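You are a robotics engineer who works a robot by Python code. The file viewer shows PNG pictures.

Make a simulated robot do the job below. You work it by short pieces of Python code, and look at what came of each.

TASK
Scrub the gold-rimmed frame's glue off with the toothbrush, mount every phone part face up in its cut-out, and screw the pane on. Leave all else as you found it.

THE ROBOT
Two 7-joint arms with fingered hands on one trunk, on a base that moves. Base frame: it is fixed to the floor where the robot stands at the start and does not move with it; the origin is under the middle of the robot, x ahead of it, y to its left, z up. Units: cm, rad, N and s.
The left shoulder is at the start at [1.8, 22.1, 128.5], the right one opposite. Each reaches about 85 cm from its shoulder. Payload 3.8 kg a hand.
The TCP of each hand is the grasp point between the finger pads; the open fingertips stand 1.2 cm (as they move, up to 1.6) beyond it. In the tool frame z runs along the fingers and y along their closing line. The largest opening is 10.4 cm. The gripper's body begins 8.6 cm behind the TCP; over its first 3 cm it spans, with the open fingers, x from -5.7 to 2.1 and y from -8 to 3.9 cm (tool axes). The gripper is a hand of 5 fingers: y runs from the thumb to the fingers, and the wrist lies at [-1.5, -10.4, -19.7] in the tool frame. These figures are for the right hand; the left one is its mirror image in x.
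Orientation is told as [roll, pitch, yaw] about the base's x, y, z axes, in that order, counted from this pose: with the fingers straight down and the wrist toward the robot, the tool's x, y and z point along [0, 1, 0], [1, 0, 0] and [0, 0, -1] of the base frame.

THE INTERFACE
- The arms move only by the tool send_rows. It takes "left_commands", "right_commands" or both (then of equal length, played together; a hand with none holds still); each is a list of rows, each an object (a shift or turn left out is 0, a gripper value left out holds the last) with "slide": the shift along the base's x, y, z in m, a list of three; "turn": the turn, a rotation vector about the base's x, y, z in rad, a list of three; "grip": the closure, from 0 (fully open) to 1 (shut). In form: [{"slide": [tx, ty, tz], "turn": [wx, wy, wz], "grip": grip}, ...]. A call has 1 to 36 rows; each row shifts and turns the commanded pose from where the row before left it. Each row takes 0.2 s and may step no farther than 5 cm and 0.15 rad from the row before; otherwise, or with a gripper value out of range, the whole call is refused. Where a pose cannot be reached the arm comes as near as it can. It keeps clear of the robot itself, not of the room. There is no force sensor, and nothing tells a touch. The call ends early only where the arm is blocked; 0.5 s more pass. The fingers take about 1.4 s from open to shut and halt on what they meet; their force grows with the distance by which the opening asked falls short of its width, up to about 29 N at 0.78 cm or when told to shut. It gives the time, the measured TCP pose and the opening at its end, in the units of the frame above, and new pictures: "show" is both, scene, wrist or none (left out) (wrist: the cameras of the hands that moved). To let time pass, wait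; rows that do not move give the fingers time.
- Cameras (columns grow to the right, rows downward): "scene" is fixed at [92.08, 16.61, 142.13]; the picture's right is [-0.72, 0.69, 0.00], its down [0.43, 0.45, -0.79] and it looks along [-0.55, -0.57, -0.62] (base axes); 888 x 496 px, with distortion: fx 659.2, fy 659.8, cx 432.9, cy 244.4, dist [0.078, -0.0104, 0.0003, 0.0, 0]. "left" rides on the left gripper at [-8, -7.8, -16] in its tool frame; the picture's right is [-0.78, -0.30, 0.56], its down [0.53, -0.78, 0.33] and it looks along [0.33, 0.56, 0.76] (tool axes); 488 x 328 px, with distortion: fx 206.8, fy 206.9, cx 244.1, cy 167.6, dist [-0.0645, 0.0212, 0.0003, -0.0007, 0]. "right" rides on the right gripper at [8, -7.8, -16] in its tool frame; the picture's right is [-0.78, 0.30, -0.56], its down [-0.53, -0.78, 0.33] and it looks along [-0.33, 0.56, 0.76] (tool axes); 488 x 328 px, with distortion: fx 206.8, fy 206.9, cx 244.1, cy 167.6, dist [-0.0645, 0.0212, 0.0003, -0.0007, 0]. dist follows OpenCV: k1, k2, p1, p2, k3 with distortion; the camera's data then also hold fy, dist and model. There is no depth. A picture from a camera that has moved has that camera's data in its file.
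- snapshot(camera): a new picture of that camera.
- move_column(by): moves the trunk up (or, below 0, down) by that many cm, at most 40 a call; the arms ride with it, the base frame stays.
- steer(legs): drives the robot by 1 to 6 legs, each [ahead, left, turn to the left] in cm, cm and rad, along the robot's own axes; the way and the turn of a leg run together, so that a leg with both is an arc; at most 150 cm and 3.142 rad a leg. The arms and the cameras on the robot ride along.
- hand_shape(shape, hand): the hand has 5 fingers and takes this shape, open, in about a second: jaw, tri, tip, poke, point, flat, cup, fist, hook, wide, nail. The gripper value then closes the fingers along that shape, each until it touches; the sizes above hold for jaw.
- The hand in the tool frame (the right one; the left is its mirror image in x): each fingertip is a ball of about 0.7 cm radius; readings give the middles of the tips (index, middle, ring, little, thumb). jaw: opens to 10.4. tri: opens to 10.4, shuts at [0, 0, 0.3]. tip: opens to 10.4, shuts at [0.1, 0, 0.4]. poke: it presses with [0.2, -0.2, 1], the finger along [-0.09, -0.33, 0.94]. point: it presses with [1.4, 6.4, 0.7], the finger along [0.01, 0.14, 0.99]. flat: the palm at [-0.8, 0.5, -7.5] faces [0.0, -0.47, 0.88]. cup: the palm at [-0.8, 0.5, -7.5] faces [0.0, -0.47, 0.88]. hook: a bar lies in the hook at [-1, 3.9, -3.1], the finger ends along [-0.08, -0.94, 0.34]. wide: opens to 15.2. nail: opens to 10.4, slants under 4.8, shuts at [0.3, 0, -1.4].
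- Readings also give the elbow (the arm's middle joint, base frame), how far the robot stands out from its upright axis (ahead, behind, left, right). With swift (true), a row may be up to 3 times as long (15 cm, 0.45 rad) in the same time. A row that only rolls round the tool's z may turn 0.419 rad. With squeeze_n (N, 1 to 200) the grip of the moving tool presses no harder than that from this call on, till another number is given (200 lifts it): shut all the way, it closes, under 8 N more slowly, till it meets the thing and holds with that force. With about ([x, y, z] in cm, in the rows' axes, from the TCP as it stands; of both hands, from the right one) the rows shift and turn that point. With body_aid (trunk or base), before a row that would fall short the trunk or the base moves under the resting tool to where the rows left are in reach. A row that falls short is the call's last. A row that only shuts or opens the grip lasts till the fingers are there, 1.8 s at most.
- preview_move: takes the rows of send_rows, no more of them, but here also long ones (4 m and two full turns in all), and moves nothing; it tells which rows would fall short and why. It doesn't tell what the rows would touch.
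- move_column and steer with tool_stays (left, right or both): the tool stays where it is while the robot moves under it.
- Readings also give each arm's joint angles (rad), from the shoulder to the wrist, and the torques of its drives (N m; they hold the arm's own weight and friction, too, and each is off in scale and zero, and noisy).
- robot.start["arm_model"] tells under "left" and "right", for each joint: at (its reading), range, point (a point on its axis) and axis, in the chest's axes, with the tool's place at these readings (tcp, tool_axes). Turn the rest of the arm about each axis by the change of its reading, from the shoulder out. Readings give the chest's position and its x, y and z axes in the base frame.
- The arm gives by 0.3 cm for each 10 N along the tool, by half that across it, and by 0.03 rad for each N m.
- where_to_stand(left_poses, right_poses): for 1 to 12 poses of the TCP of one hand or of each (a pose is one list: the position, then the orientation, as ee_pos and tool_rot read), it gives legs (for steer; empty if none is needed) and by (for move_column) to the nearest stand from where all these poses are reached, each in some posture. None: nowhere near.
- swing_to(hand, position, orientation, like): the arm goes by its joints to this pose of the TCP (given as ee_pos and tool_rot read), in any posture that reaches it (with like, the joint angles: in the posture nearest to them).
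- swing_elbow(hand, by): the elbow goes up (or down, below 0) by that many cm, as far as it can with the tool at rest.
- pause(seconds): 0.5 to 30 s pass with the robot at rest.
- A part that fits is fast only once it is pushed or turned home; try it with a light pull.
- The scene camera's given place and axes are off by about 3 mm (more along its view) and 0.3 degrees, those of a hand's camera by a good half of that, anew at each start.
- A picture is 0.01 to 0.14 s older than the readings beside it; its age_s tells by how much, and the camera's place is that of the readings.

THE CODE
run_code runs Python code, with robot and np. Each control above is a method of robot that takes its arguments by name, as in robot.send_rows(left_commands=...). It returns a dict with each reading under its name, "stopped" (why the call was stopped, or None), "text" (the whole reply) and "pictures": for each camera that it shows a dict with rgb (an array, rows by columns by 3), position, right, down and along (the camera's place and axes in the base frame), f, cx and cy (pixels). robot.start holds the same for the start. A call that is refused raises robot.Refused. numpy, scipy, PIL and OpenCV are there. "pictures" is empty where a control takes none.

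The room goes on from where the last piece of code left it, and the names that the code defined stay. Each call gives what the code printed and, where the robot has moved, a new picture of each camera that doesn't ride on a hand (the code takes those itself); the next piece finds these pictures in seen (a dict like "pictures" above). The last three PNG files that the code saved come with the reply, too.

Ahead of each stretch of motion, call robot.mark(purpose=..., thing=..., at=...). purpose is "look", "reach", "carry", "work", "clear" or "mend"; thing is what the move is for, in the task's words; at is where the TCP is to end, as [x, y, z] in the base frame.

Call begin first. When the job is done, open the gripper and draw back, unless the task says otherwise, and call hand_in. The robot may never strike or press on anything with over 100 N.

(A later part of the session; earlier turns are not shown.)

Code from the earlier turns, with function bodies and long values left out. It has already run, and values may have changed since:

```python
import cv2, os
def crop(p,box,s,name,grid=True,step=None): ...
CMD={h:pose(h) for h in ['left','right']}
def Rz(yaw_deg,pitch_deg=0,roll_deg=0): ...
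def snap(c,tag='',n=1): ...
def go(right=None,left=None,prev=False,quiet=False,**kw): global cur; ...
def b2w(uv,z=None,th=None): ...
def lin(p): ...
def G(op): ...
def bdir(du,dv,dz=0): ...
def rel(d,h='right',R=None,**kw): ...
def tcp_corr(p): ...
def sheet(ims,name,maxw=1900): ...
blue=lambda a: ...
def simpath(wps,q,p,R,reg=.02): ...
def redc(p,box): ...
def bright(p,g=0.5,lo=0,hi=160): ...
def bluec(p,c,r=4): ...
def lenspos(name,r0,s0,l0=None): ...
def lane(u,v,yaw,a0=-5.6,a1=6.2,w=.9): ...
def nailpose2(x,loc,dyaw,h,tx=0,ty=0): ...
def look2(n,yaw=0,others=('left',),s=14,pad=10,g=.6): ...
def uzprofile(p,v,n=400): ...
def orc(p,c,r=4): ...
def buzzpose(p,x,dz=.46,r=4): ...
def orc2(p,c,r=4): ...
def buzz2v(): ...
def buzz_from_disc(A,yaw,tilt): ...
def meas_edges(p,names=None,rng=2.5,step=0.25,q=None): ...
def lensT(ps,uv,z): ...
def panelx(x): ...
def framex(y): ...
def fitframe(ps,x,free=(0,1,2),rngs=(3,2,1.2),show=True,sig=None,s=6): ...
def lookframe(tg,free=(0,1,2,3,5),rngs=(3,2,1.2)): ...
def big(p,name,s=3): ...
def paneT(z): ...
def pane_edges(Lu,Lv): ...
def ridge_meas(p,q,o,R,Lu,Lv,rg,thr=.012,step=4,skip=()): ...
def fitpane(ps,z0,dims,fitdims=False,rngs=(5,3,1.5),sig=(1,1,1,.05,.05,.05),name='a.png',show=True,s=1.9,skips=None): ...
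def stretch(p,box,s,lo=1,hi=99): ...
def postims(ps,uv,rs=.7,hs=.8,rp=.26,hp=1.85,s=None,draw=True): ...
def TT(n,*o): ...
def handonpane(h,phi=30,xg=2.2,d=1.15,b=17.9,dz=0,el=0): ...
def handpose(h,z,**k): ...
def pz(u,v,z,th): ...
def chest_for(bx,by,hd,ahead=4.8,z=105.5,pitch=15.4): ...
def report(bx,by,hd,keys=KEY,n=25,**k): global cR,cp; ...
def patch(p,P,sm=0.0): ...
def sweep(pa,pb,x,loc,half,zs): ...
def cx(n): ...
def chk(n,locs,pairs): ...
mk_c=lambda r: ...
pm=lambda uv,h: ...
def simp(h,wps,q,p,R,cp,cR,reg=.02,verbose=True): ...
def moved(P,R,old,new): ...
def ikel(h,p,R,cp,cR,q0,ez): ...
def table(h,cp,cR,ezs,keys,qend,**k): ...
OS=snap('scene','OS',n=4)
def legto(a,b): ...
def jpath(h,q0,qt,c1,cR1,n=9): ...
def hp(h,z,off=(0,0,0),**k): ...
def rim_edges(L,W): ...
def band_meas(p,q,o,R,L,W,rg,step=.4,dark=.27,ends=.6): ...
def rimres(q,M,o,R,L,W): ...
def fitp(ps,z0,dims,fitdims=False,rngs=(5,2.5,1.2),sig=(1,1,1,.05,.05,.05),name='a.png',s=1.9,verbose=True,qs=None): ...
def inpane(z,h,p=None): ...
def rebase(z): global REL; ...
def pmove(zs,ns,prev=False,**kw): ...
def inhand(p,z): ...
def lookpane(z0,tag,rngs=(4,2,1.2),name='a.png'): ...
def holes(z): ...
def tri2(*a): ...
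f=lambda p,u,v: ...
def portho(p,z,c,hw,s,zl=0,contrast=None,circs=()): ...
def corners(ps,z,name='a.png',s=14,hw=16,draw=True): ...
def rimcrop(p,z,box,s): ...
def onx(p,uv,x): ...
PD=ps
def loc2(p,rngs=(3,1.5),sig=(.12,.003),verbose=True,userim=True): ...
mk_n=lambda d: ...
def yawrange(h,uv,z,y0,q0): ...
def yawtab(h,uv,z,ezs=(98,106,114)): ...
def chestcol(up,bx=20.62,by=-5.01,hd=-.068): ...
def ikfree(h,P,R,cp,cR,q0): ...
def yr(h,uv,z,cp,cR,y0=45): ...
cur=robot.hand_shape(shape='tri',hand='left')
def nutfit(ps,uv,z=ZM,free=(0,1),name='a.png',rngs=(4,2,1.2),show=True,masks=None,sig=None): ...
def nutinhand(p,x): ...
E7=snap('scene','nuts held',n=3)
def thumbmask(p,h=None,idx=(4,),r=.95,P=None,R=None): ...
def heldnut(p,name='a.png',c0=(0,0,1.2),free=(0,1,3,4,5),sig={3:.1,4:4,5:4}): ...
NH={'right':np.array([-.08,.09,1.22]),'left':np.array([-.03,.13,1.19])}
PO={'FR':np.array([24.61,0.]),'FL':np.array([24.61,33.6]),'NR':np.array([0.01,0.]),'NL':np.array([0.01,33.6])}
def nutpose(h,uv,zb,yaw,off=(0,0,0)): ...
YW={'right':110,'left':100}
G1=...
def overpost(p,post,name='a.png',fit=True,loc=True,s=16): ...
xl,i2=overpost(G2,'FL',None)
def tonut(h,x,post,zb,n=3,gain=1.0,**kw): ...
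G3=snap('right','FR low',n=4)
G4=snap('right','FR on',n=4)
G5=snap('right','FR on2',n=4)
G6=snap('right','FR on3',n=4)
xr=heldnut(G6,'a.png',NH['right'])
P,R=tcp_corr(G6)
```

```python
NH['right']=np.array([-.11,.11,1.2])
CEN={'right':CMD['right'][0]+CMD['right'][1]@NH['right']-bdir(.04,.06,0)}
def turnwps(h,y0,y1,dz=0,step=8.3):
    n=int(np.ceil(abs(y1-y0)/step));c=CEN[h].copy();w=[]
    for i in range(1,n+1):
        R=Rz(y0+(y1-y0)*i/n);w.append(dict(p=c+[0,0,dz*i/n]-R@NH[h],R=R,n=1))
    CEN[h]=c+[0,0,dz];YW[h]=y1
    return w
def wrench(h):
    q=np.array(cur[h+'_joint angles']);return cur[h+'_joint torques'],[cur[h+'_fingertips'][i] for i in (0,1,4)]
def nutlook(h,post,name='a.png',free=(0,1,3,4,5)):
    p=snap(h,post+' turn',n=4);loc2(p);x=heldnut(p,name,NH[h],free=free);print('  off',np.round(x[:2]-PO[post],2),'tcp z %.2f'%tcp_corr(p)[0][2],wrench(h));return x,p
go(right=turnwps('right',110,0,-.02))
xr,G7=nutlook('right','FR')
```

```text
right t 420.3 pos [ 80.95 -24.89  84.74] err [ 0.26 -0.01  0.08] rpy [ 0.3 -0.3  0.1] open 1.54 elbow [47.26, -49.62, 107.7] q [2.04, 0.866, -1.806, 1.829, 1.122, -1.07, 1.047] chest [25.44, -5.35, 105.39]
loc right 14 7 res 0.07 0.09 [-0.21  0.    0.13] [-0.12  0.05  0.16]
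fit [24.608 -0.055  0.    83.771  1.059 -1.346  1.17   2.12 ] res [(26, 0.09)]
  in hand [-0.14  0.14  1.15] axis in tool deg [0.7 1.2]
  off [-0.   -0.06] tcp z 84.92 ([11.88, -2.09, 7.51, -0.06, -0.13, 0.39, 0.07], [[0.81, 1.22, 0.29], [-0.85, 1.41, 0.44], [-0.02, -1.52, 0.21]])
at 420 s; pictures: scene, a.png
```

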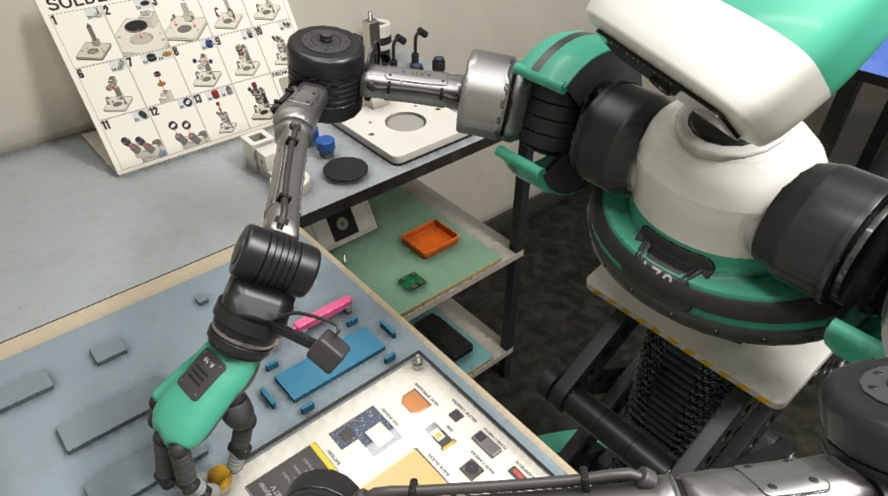

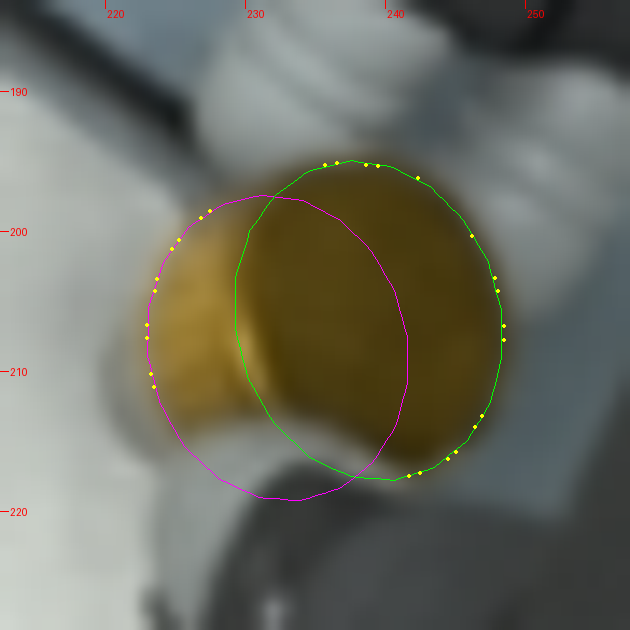

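```python
SA=snap('scene','FR 110deg',n=4)
go(right=turnwps('right',0,-105,-.03))
xr,G8=nutlook('right','FR',None)
SB=snap('scene','FR 215deg',n=4)
sheet([crop(SA,(195,455,250,496),16,'/tmp/x.bmp'),crop(SB,(195,455,250,496),16,'/tmp/x.bmp')],'a.png');big(G8,'b.png',2)
```

```text
right t 423.6 pos [ 81.09 -24.87  84.73] err [0.15 0.05 0.1 ] rpy [   0.1   -0.3 -104.9] open 1.55 elbow [56.35, -33.27, 109.61] q [2.08, 0.22, -1.977, 1.093, 1.576, -1.915, 2.522] chest [25.52, -5.56, 105.12]
loc right 78 22 res 0.11 0.10 [0.05 0.03 0.01] [-0.02 -0.13  0.13]
fit [24.566 -0.042  0.    83.646  0.43   0.636  1.17   2.12 ] res [(7, 0.07)]
  in hand [-0.12  0.12  1.21] axis in tool deg [-0.9 -0.6]
  off [-0.04 -0.04] tcp z 84.85 ([15.8, 0.81, 5.74, -2.2, -0.52, -0.2, -0.01], [[0.81, 1.22, 0.29], [-0.85, 1.41, 0.44], [-0.02, -1.52, 0.21]])
at 424 s; pictures: scene, a.png, b.png
```

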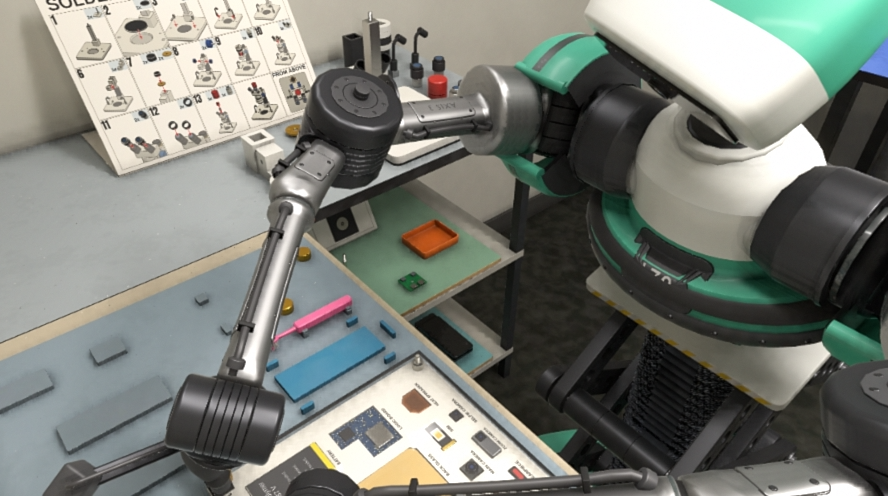

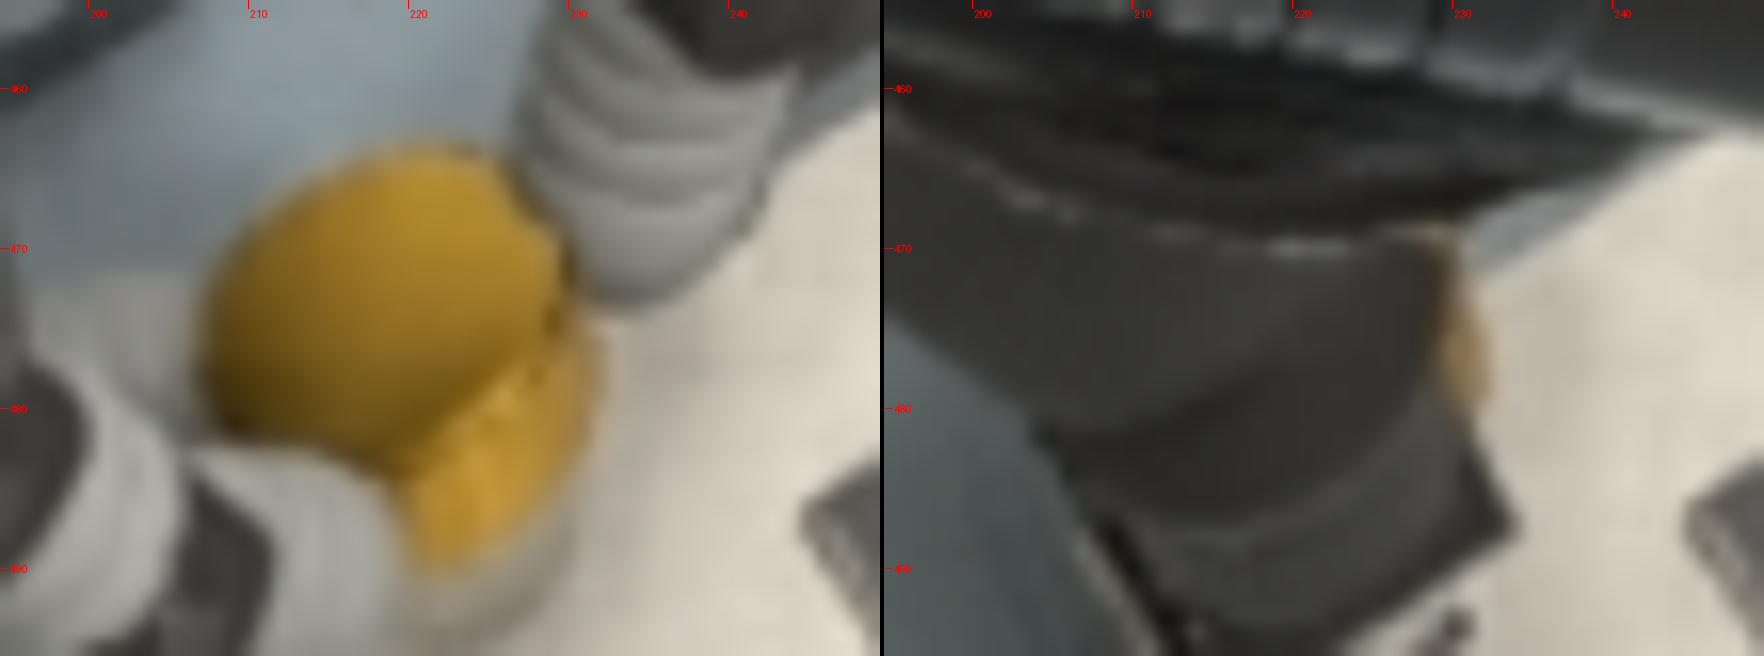

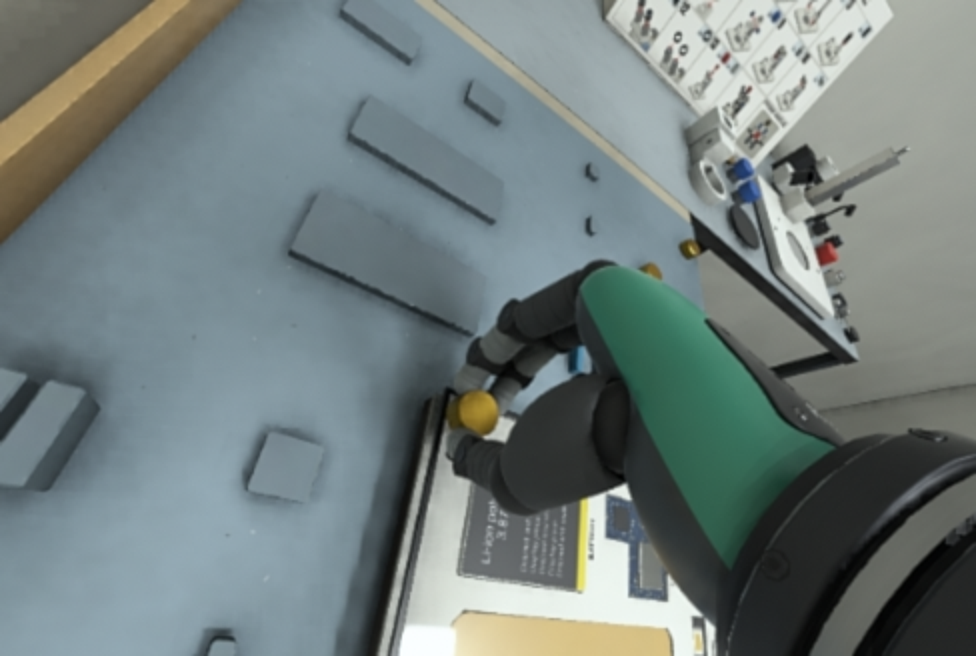

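```python
rel([0,0,.45],n=3)
xr,G9=nutlook('right','FR',None)
sheet([crop(G8,(205,175,270,235),13,'/tmp/x.bmp'),crop(G9,(205,175,270,235),13,'/tmp/x.bmp')],'a.png')
```

```text
right t 424.6 pos [ 81.19 -24.87  84.9 ] err [ 0.25  0.05 -0.18] rpy [   0.    -0.2 -104.9] open 1.55 elbow [56.25, -33.58, 110.39] q [2.117, 0.216, -2.011, 1.103, 1.616, -1.902, 2.52] chest [25.79, -5.58, 104.87]
loc right 81 21 res 0.11 0.08 [0.02 0.06 0.1 ] [-0.08 -0.13  0.09]
fit [24.566 -0.057  0.    83.8   -0.351  0.78   1.17   2.12 ] res [(16, 0.12)]
  in hand [-0.14  0.17  1.2 ] axis in tool deg [-0.8  0.3]
  off [-0.04 -0.06] tcp z 85.00 ([19.63, 0.82, 6.84, -4.1, -1.36, -1.03, 0.09], [[0.89, 1.43, 0.4], [-0.85, 1.41, 0.44], [0.09, -1.55, 0.12]])
at 425 s; pictures: scene, a.png
```

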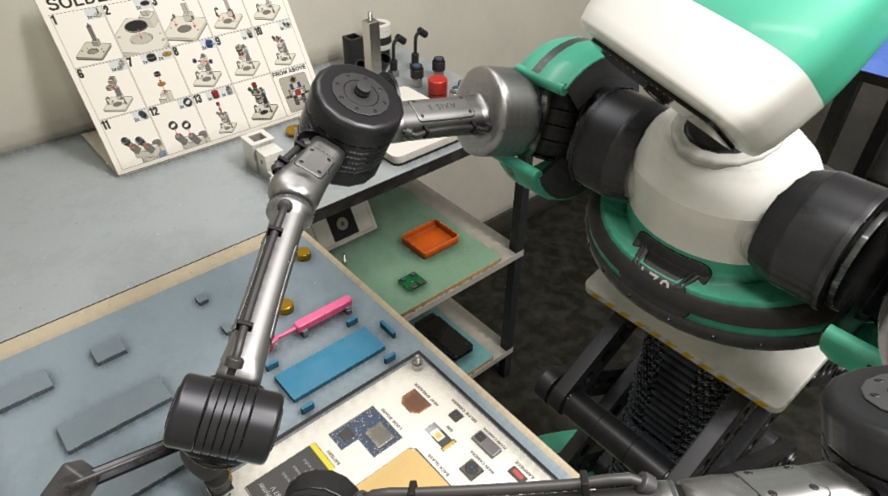

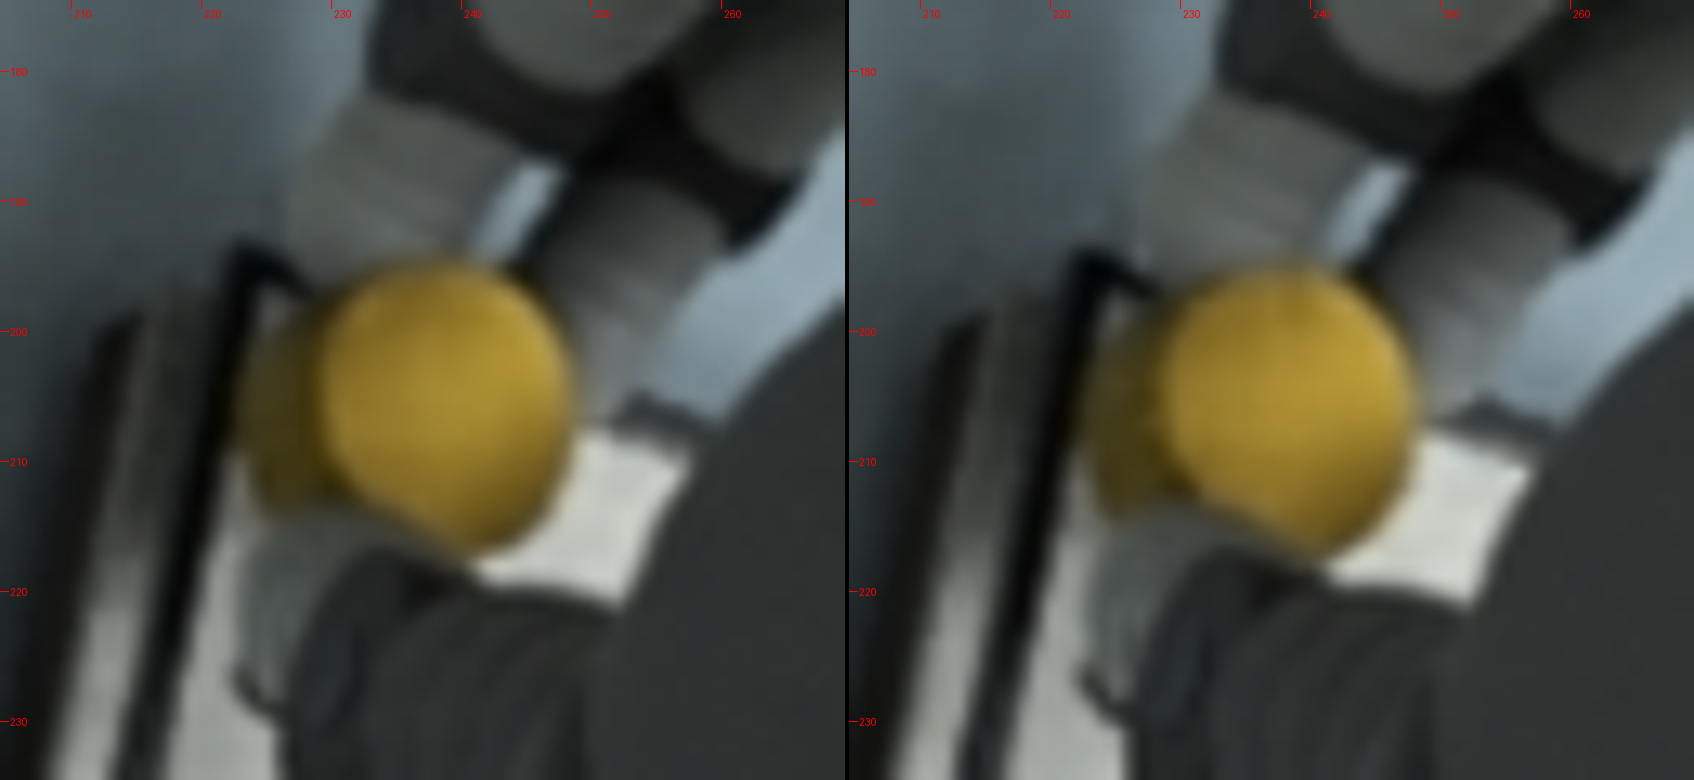

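```python
def rollwps(h,y0,y1,P,step=17.0):
    n=int(np.ceil(abs(y1-y0)/step));return [dict(p=P,R=Rz(y0+(y1-y0)*i/n),n=1) for i in range(1,n+1)]
def backwps(h,y1,up=.12):
    y0=YW[h];P=CEN[h]+[0,0,NH[h][2]+up];R1=Rz(y1);YW[h]=y1
    return [dict(p=P,n=2,g0=G(2.0),g=G(3.3))]+rollwps(h,y0,y1,P)+[dict(p=CEN[h]-R1@NH[h],n=2,g0=G(3.3),g=G(2.4))]
CEN['right'][2]+=.08
go(right=backwps('right',110))
G10=snap('right','FR 215 open',n=4);loc2(G10)
x=nutfit([G10],PO['FR'],83.7,free=(3,),name='a.png',rngs=(2.5,1.5,1));x=nutfit([G10],PO['FR'],83.7,free=(0,1,3),show=False,rngs=(2.5,1.5,1));print(nutinhand(G10,x),wrench('right'))
```

```text
right t 429.4 pos [ 80.99 -25.05  84.81] err [0.25 0.08 0.1 ] rpy [  0.3  -0.2 110.1] open 2.53 elbow [53.89, -41.55, 104.97] q [1.885, 0.513, -1.651, 0.888, 2.285, -1.583, -1.62] chest [25.58, -5.51, 105.3]
loc right 316 101 res 0.11 0.10 [-0.14  0.05  0.  ] [0.08 0.03 0.13]
fit [24.61   0.     0.    83.832  0.     0.     1.17   2.12 ] res [(20, 0.09)]
fit [24.643 -0.016  0.    83.81   0.     0.     1.17   2.12 ] res [(25, 0.12)]
[-0.22  0.08  1.03] ([16.9, 0.36, 6.4, -0.43, 0.78, -0.08, 0.02], [[0.8, 1.95, 0.4], [-0.95, 1.84, 0.38], [0.02, -1.95, 0.22]])
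at 429 s; pictures: scene, a.png
```

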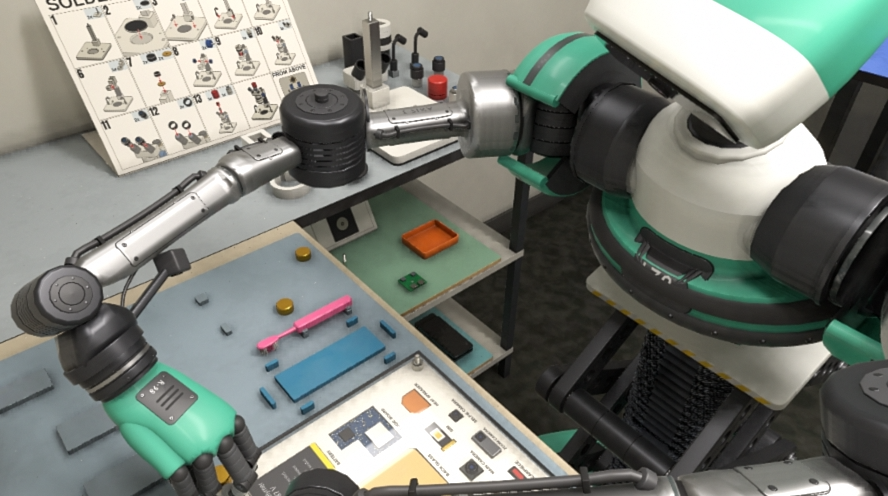

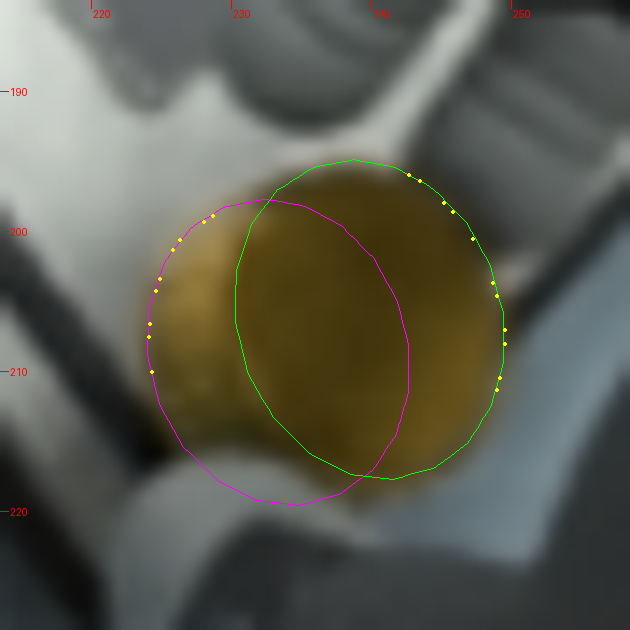

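```python
print('before:');x=nutfit([G6],PO['FR'],83.7,free=(3,),show=False,rngs=(2.5,1.5,1),masks={0:thumbmask(G6)})
def scenez(S,post,name=None,z0=83.7,free=(3,)):
    S['own']=OS['own'].copy();return nutfit([S],PO[post],z0,free=free,name=name,show=bool(name),rngs=(2.5,1.5,1))
scenez(SA,'FR')
CEN['right']+=Rz(110)@np.array([-.1,0,-.03])
R=Rz(110)
go(right=[dict(p=CEN['right']-R@NH['right'],n=1,g=1.0),dict(g=1.0,n=1)]+turnwps('right',110,0,-.03),squeeze_n=12)
print(wrench('right'))
SC=snap('scene','FR 325deg',n=4);scenez(SC,'FR')
sheet([crop(SA,(195,455,250,496),16,'/tmp/x.bmp'),crop(SC,(195,455,250,496),16,'/tmp/x.bmp')],'a.png')
```

```text
before:
fit [24.61   0.     0.    83.824  0.     0.     1.17   2.12 ] res [(9, 0.08)]
fit [24.61   0.     0.    83.906  0.     0.     1.17   2.12 ] res [(23, 0.07)]
right t 433.8 pos [ 80.93 -24.98  84.8 ] err [ 0.15 -0.13  0.09] rpy [ 0.3 -0.2 -0.1] open 1.43 elbow [46.95, -48.13, 112.37] q [2.309, 0.796, -2.119, 1.833, 1.237, -0.923, 1.122] chest [25.65, -5.56, 105.16]
([13.63, -2.12, 9.1, -3.05, -0.75, 0.53, 0.04], [[0.89, 1.37, 0.38], [-0.92, 1.45, 0.41], [0.23, -1.5, 0.3]])
fit [24.61   0.     0.    83.802  0.     0.     1.17   2.12 ] res [(20, 0.11)]
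at 434 s; pictures: scene, a.png
```

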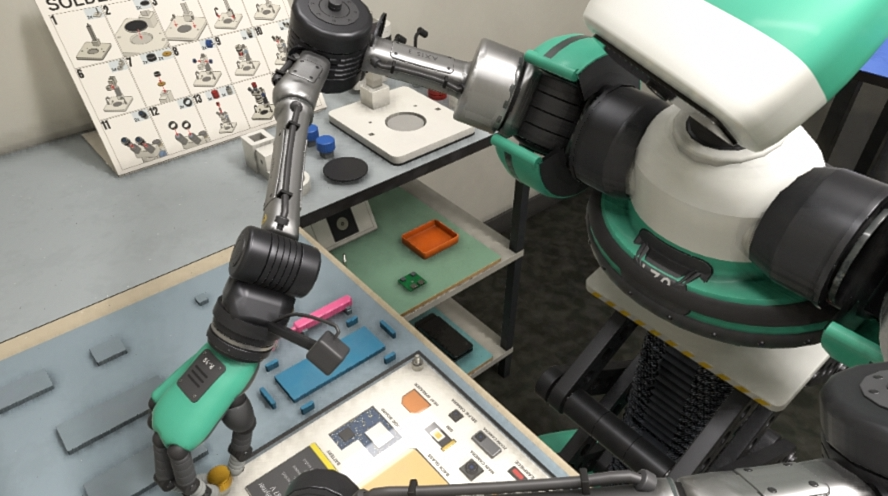

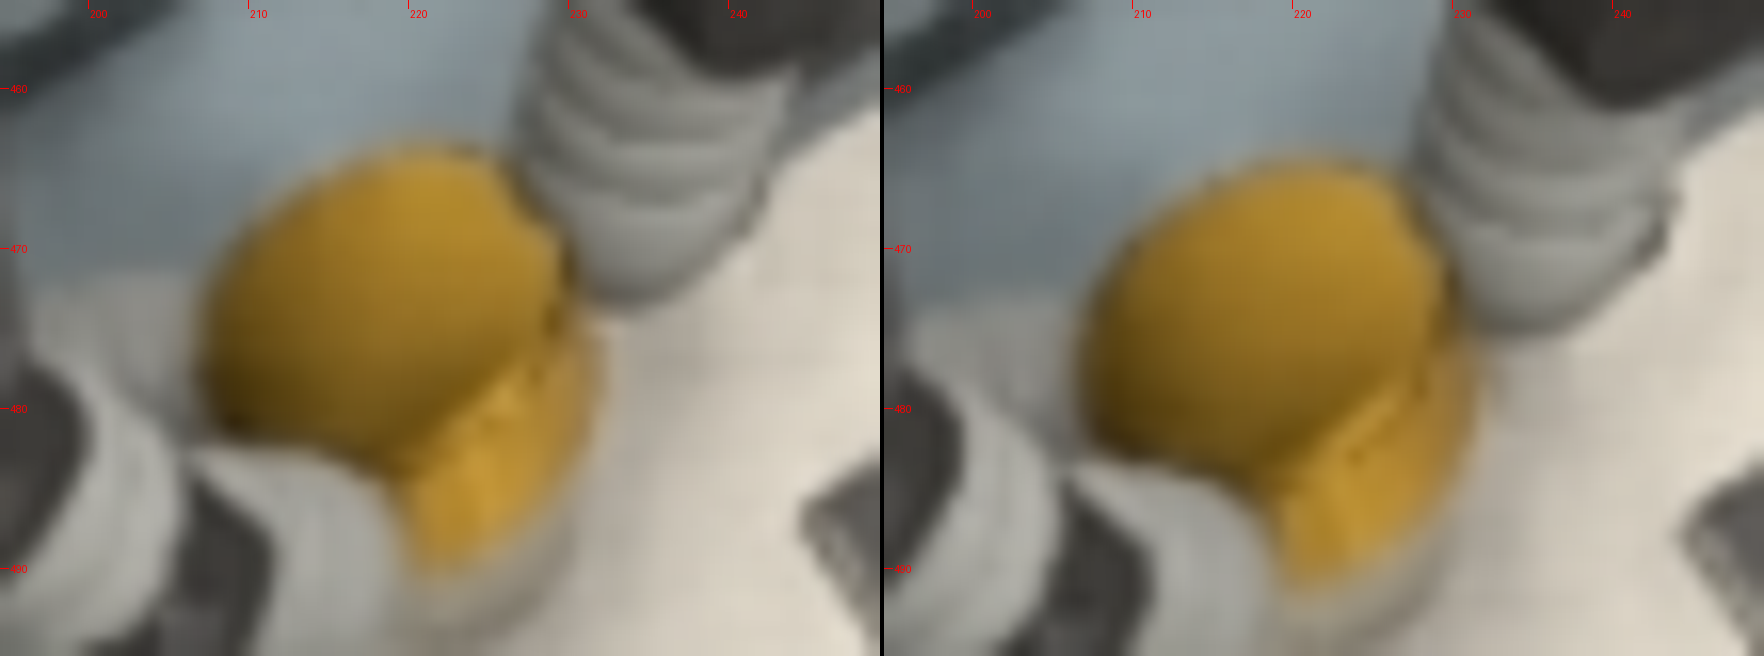

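```python
d=b2w(PO['FL'],84.5)-b2w(xl[:2],xl[3])
go(right=turnwps('right',0,-105,-.03),left=[dict(p=CMD['left'][0]+d,n=6)])
print(wrench('right'))
G11=snap('left','FL low',n=4);xl,i2=overpost(G11,'FL')
G12=snap('right','FR 430',n=4);loc2(G12);big(G12,'b.png',2)
```

```text
right t 437.7 pos [ 81.16 -24.87  84.82] err [0.13 0.01 0.14] rpy [   0.     0.2 -104.9] open 1.43 elbow [56.01, -33.2, 110.63] q [2.122, 0.209, -2.04, 1.094, 1.639, -1.878, 2.515] chest [25.73, -5.53, 105.02]
left t 437.7 pos [83.49  8.41 85.67] err [-0.05  0.05  0.18] rpy [-0.1 -0.3 99.9] open 1.56 elbow [59.35, 19.2, 111.15] q [2.129, 0.26, -2.03, 1.103, 1.625, -1.909, 2.52] chest [25.73, -5.53, 105.02]
([17.31, 0.87, 5.29, -3.66, -1.15, -0.55, 0.1], [[0.9, 1.26, 0.34], [-0.92, 1.45, 0.41], [-0.01, -1.54, 0.36]])
loc left 72 7 res 0.11 0.13 [-0.14  0.07  0.2 ] [-0.06  0.07  0.04]
fit [24.697 33.538  0.    84.549  0.     0.     1.17   2.12 ] res [(17, 0.14)]
  in hand [-0.08  0.07  1.19] axis in tool deg [ 0.1 -0.3]
  nut - post [ 0.09 -0.06] bottom z 84.55
loc right 76 16 res 0.10 0.15 [-0.07  0.14 -0.06] [-0.06 -0.21  0.15]
at 438 s; pictures: scene, a.png, b.png
```

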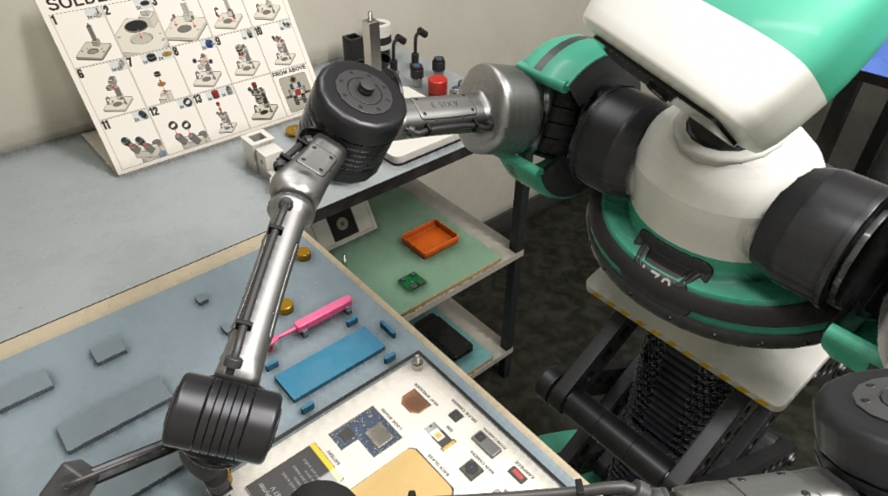

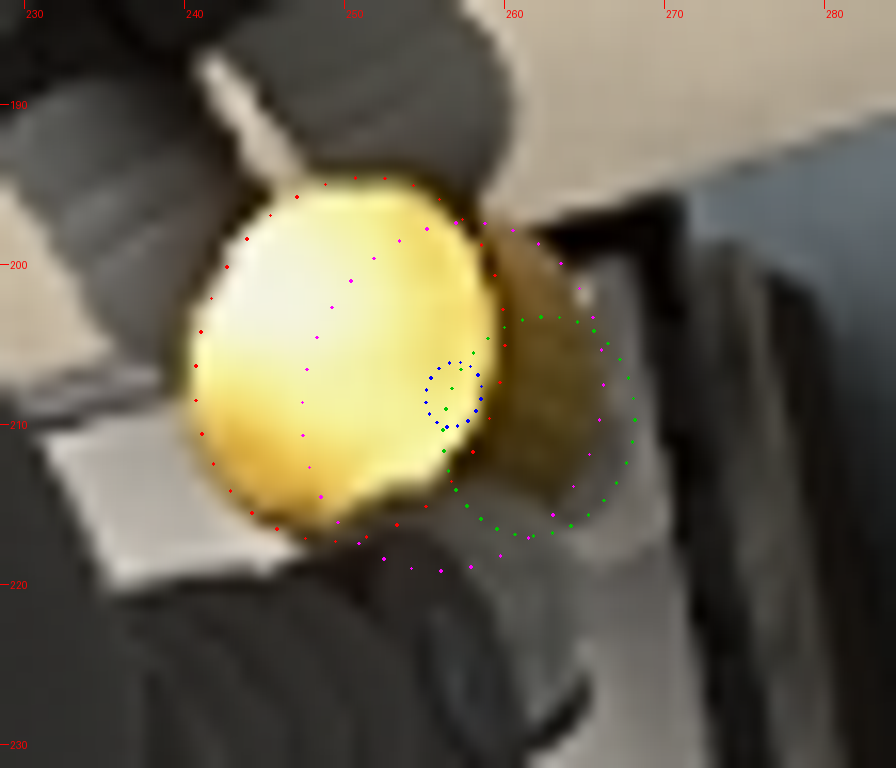

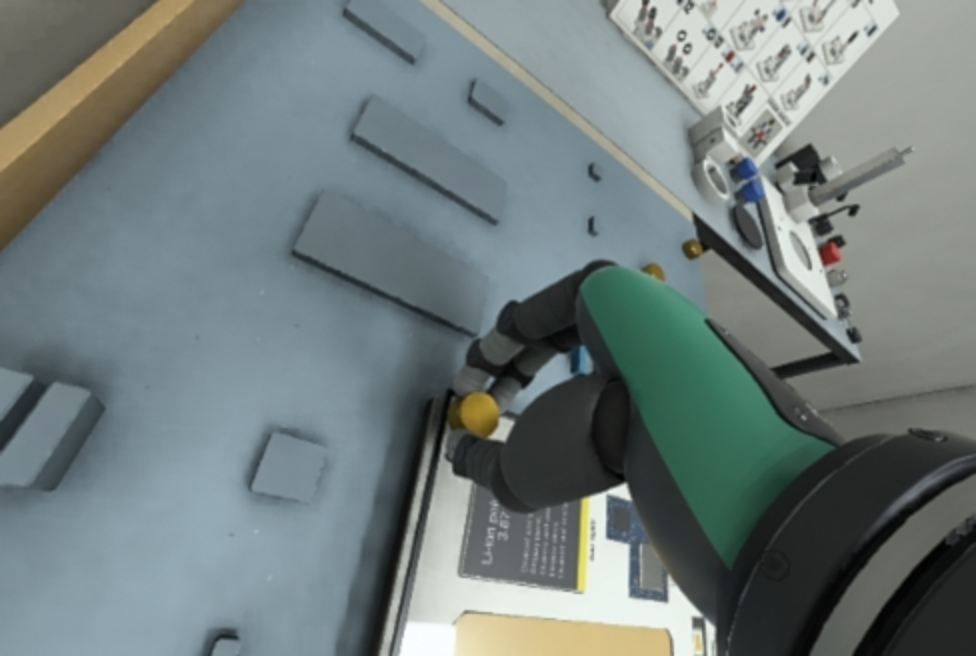

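```python
d=b2w(PO['FL'],83.62)-b2w(xl[:2],xl[3]);d[:2]*=.55
P0=CMD['left'][0]
CEN['right'][2]-=.02
go(right=backwps('right',110),left=[dict(p=P0+d*[1,1,.25],n=3),dict(p=P0+d,n=9)])
G13=snap('right','FR 430 open',n=4);loc2(G13)
x=nutfit([G13],PO['FR'],83.7,free=(3,),show=False,rngs=(2.5,1.5,1));xr=nutfit([G13],PO['FR'],83.7,free=(0,1,3),show=False,rngs=(2.5,1.5,1));print(nutinhand(G13,xr),wrench('right'))
xl,G14=nutlook('left','FL')
```

```text
right t 444.1 pos [ 80.9  -25.14  84.77] err [ 0.07 -0.04  0.11] rpy [  0.1  -0.2 109.8] open 2.31 elbow [53.48, -41.78, 104.9] q [1.876, 0.515, -1.634, 0.89, 2.271, -1.585, -1.616] chest [25.6, -5.52, 105.24]
left t 444.1 pos [83.5   8.5  84.85] err [0.01 0.1  0.28] rpy [-0.1 -0.3 99.8] open 1.55 elbow [59.36, 19.25, 110.54] q [2.108, 0.26, -2.033, 1.103, 1.618, -1.895, 2.529] chest [25.6, -5.52, 105.24]
loc right 313 93 res 0.12 0.13 [-0.06  0.02 -0.  ] [0.01 0.06 0.07]
fit [24.61   0.     0.    83.763  0.     0.     1.17   2.12 ] res [(16, 0.07)]
fit [24.636 -0.073  0.    83.849  0.     0.     1.17   2.12 ] res [(30, 0.1)]
[-0.18  0.1   0.98] ([16.7, 0.33, 6.5, -0.34, 0.73, -0.01, -0.03], [[0.78, 1.9, 0.43], [-0.8, 1.97, 0.44], [-0.02, -2.0, 0.29]])
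loc left 47 5 res 0.10 0.09 [-0.25 -0.1   0.06] [-0.04  0.05  0.12]
fit [24.521 33.578  0.    83.763 -2.851 -0.03   1.17   2.12 ] res [(20, 0.12)]
  in hand [-0.01  0.08  1.19] axis in tool deg [ 0.8 -3.2]
  off [-0.09 -0.02] tcp z 84.96 ([15.16, -0.81, 5.48, -2.76, -0.18, 0.14, -0.01], [[-0.85, 1.43, 0.28], [0.94, 1.26, 0.34], [-0.01, -1.63, 0.41]])
at 444 s; pictures: scene, a.png
```

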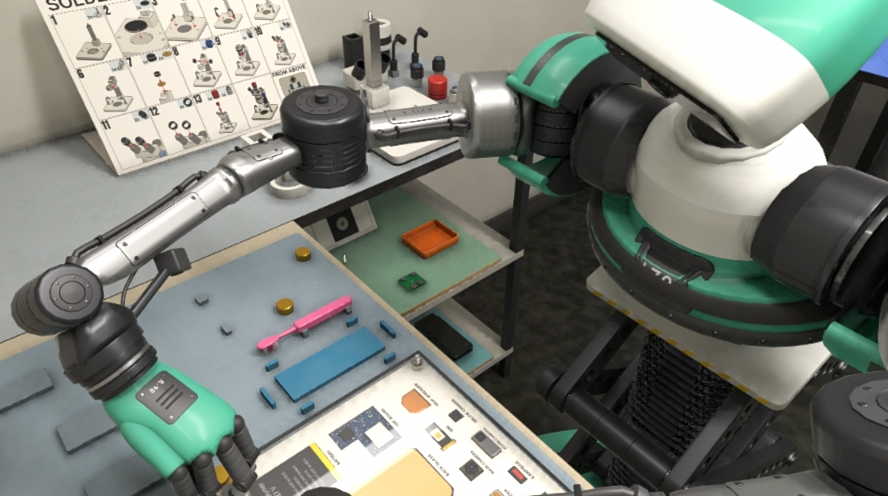

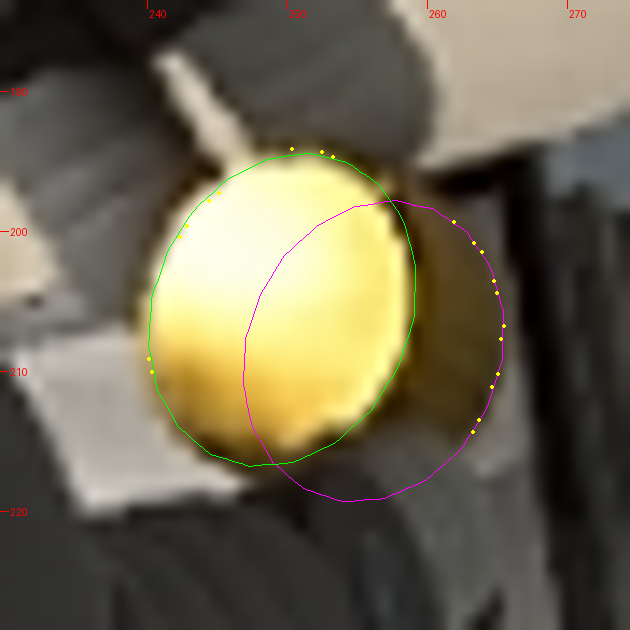

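```python
NH['left']=np.array([-.02,.1,1.19])
CEN['left']=CMD['left'][0]+CMD['left'][1]@NH['left']+bdir(.04,0,-.05)
CEN['right']+=Rz(110)@np.array([-.04,0,0])
robot.mark(purpose='work',thing='cap nuts on the far posts',at=list(np.round(b2w(PO['FR'],83.58+1.22),1)))
def gripwps(h): return [dict(p=CEN[h]-Rz(YW[h])@NH[h],n=1,g=1.0),dict(g=1.0,n=1)]
wr=gripwps('right')+turnwps('right',110,0,-.03);wl=gripwps('left')+turnwps('left',100,-5,-.03)
wl+= [dict(n=1)]*(len(wr)-len(wl))
go(right=wr,left=wl)
print(wrench('right'),wrench('left'))
SD=snap('scene','FR 540deg',n=4);scenez(SD,'FR')
go(right=turnwps('right',0,-105,-.03),left=turnwps('left',-5,-105,-.03))
print(wrench('right'),wrench('left'))
xl,G15=nutlook('left','FL',None);big(G15,'b.png',2)
sheet([crop(SC,(195,455,250,496),16,'/tmp/x.bmp'),crop(SD,(195,455,250,496),16,'/tmp/x.bmp')],'a.png')
```

```text
right t 448.1 pos [ 81.03 -24.9   84.69] err [ 0.21 -0.06  0.06] rpy [ 0.3 -0.1 -0.1] open 1.47 elbow [47.14, -47.88, 113.34] q [2.349, 0.778, -2.164, 1.833, 1.258, -0.899, 1.131] chest [25.87, -5.51, 104.87]
left t 448.1 pos [83.4   8.53 84.67] err [-0.04  0.    0.18] rpy [ 0.1 -0.4 -5.3] open 1.51 elbow [52.07, 35.3, 111.88] q [2.314, 0.853, -2.117, 1.845, 1.216, -0.948, 1.117] chest [25.87, -5.51, 104.87]
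([14.7, -2.06, 9.22, -3.76, -1.07, 0.67, 0.03], [[0.82, 1.27, 0.42], [-0.91, 1.35, 0.5], [0.05, -1.59, 0.18]]) ([11.05, -3.22, 6.59, -0.42, -0.02, 0.8, 0.01], [[-0.85, 1.43, 0.28], [0.94, 1.26, 0.34], [-0.15, -1.65, 0.31]])
fit [24.61   0.     0.    83.769  0.     0.     1.17   2.12 ] res [(15, 0.11)]
right t 451.2 pos [ 81.19 -24.94  84.63] err [ 0.12 -0.07  0.03] rpy [   0.1   -0.2 -105.4] open 1.41 elbow [56.01, -32.73, 110.95] q [2.138, 0.188, -2.093, 1.084, 1.682, -1.852, 2.519] chest [25.57, -5.48, 105.26]
left t 451.2 pos [83.49  8.59 84.69] err [-0.09 -0.    0.23] rpy [   0.1   -0.5 -105. ] open 1.52 elbow [56.73, 29.96, 105.46] q [1.916, 0.656, -1.7, 1.04, 2.313, -1.421, -1.45] chest [25.57, -5.48, 105.26]
([17.72, 1.19, 5.42, -3.29, -0.82, -0.38, 0.01], [[0.87, 1.24, 0.43], [-0.9, 1.53, 0.34], [0.1, -1.48, 0.28]]) ([15.36, -1.34, 6.31, -0.27, 0.44, 0.26, -0.05], [[-0.85, 1.43, 0.28], [1.06, 1.3, 0.28], [0.07, -1.51, 0.34]])
loc left 313 129 res 0.09 0.08 [-0.15  0.07  0.15] [-0.09  0.03 -0.04]
fit [24.618 33.476  0.    83.711 -0.905  1.543  1.17   2.12 ] res [(28, 0.1)]
  in hand [0.02 0.13 1.12] axis in tool deg [-1.5  0.6]
  off [ 0.01 -0.12] tcp z 84.83 ([15.36, -1.34, 6.31, -0.27, 0.44, 0.26, -0.05], [[-0.85, 1.43, 0.28], [1.06, 1.3, 0.28], [0.07, -1.51, 0.34]])
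at 451 s; pictures: scene, b.png, a.png
```

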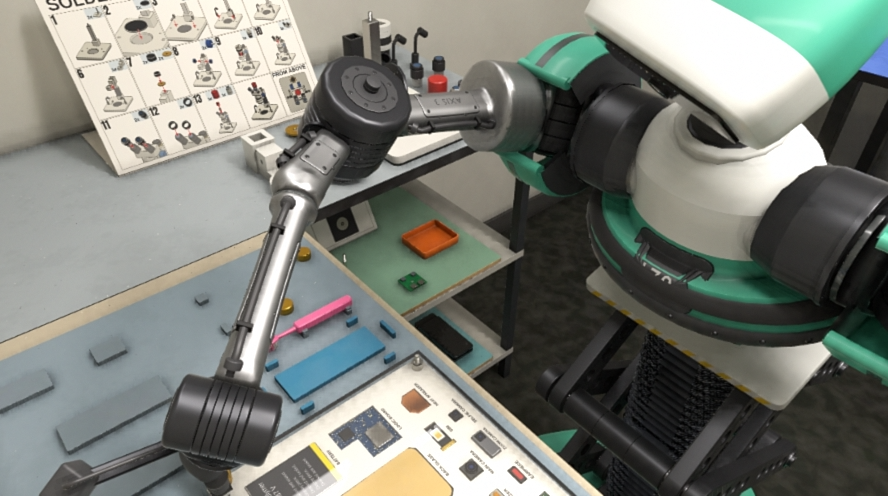

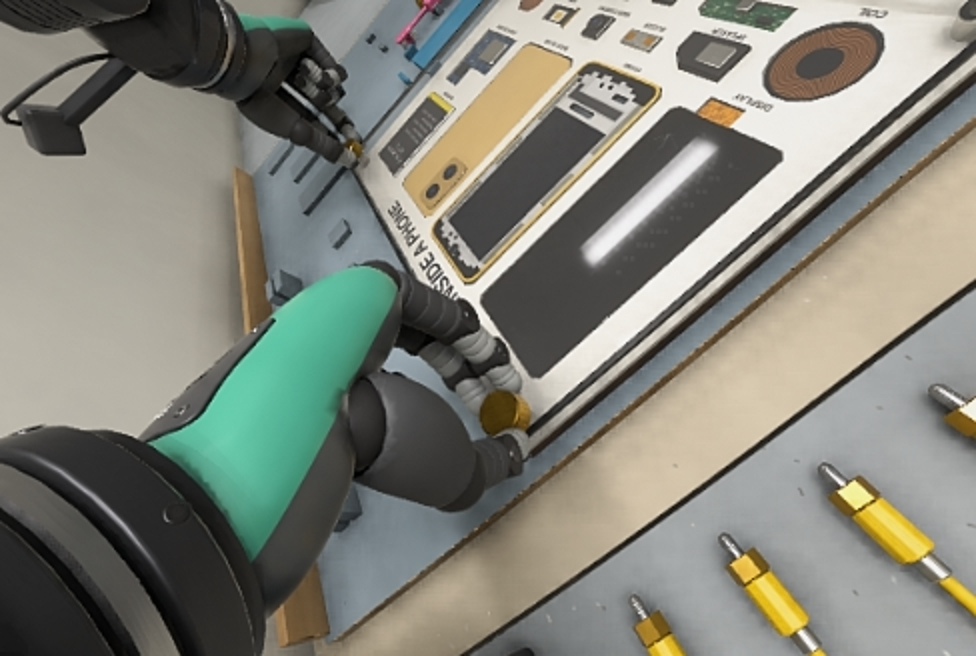

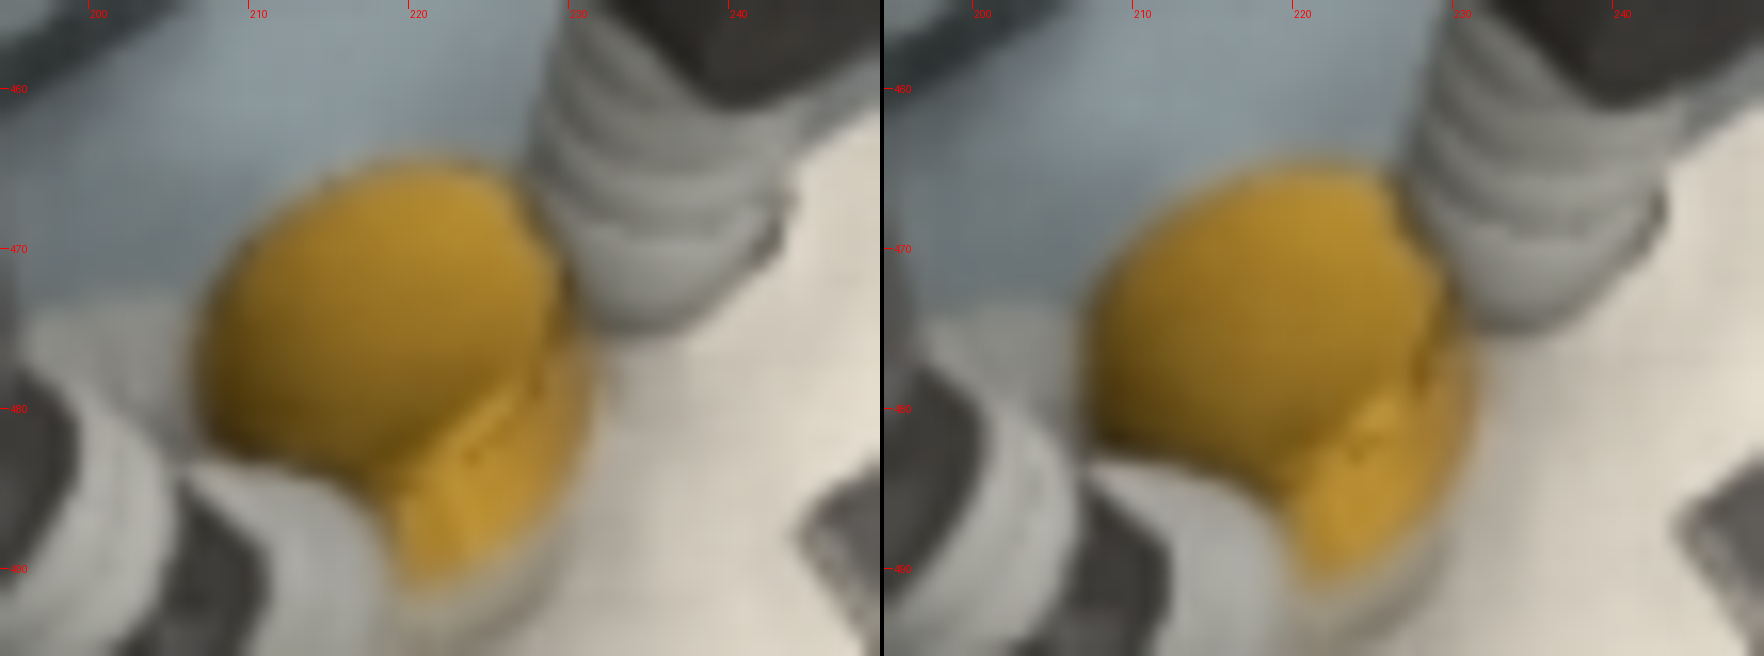

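```python
def shift(pa,pb,box):
    a=lin(pa)[box[1]:box[3],box[0]:box[2]];b=lin(pb)[box[1]:box[3],box[0]:box[2]]
    W=np.eye(2,3,dtype=np.float32);cc,W=cv2.findTransformECC(a,b,W,cv2.MOTION_TRANSLATION,(3,100,1e-6),None,1);return np.round(W[:,2],2).tolist(),round(cc,3)
for n,S in (('SA',SA),('SB',SB),('SC',SC),('SD',SD),('OS',OS)):
    print(n,'poster',shift(SA,S,(60,10,200,100)),'holder',shift(SA,S,(375,315,400,340)),'nutB',shift(SA,S,(290,243,315,266)),'| board sim',shift(SA,S,(420,400,510,462)),'logic',shift(SA,S,(335,405,405,455)),'NR',shift(SA,S,(405,348,432,375)))
```

```text
SA poster ([-0.0, 0.0], 1.0) holder ([-0.0, -0.0], 1.0) nutB ([0.0, -0.0], 1.0) | board sim ([0.0, -0.0], 1.0) logic ([0.0, -0.0], 1.0) NR ([0.0, -0.0], 1.0)
Traceback (most recent call last):
  File "code334", line 5, in <module>
    print(n,'poster',shift(SA,S,(60,10,200,100)),'holder',shift(SA,S,(375,315,400,340)),'nutB',shift(SA,S,(290,243,315,266)),'| board sim',shift(SA,S,(420,400,510,462)),'logic',shift(SA,S,(335,405,405,455)),'NR',shift(SA,S,(405,348,432,375)))
                                                                                               ~~~~~^^^^^^^^^^^^^^^^^^^^^^^^
  File "code334", line 3, in shift
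    W=np.eye(2,3,dtype=np.float32);cc,W=cv2.findTransformECC(a,b,W,cv2.MOTION_TRANSLATION,(3,100,1e-6),None,1);return np.round(W[:,2],2).tolist(),round(cc,3)
                                        ~~~~~~~~~~~~~~~~~~~~^^^^^^^^^^^^^^^^^^^^^^^^^^^^^^^^^^^^^^^^^^^^^^^^^^
cv2.error: OpenCV(4.12.0) /io/opencv/modules/video/src/ecc.cpp:589: error: (-7:Iterations do not converge) The algorithm stopped before its convergence. The correlation is going to be minimized. Images may be uncorrelated or non-overlapped in function 'findTransformECC'
at 451 s; pictures: none, as the robot has not moved
```

```python
def sh2(*a):
    try: return shift(*a)
    except Exception: return None
for n,S in (('SB',SB),('SC',SC),('SD',SD),('OS',OS),('PD',PD[2]),('E7',E7)):
    print(n,'poster',sh2(SA,S,(60,10,200,100)),'holder',sh2(SA,S,(375,315,400,340)),'tray',sh2(SA,S,(395,215,465,295)),'| board sim',sh2(SA,S,(420,400,510,462)),'logic',sh2(SA,S,(335,405,405,455)),'NR',sh2(SA,S,(405,348,432,375)))
```

```text
SB poster ([0.0, -0.0], 1.0) holder ([0.10000000149011612, 0.07999999821186066], 0.976) tray ([0.019999999552965164, 0.0], 0.999) | board sim ([0.05999999865889549, 0.03999999910593033], 0.991) logic ([0.17000000178813934, 0.2800000011920929], 0.749) NR ([-0.009999999776482582, -0.019999999552965164], 0.996)
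SC poster ([0.0, 0.0], 1.0) holder ([0.11999999731779099, 0.10000000149011612], 0.966) tray ([0.009999999776482582, 0.009999999776482582], 0.999) | board sim ([-0.1899999976158142, 0.18000000715255737], 0.989) logic ([-0.25999999046325684, 0.2800000011920929], 0.973) NR ([-0.3799999952316284, 0.17000000178813934], 0.933)
SD poster ([0.0, -0.0], 1.0) holder ([0.11999999731779099, 0.05999999865889549], 0.97) tray ([0.009999999776482582, -0.0], 0.999) | board sim ([-0.4000000059604645, -0.009999999776482582], 0.984) logic ([-0.4099999964237213, 0.09000000357627869], 0.977) NR ([-0.5299999713897705, -0.03999999910593033], 0.989)
OS poster ([-0.27000001072883606, -0.019999999552965164], 0.929) holder ([0.0, 0.03999999910593033], 0.989) tray ([-0.07000000029802322, -0.07999999821186066], 0.922) | board sim ([0.33000001311302185, 0.019999999552965164], 0.875) logic ([0.33000001311302185, 0.20999999344348907], 0.888) NR ([0.17000000178813934, 0.47999998927116394], 0.578)
PD poster ([0.0, 0.0], 1.0) holder ([0.1599999964237213, 0.07999999821186066], 0.965) tray ([0.009999999776482582, 0.009999999776482582], 0.998) | board sim ([-0.029999999329447746, 0.009999999776482582], 0.999) logic ([-0.009999999776482582, 0.029999999329447746], 0.999) NR ([-0.029999999329447746, -0.009999999776482582], 0.997)
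E7 poster ([-0.07000000029802322, -0.18000000715255737], 0.865) holder ([0.15000000596046448, 0.12999999523162842], 0.952) tray ([0.009999999776482582, 0.009999999776482582], 0.999) | board sim ([0.009999999776482582, 0.47999998927116394], 0.512) logic ([-0.14000000059604645, 0.25], 0.815) NR ([-0.8100000023841858, 1.1799999475479126], 0.611)
at 451 s; pictures: none, as the robot has not moved
```

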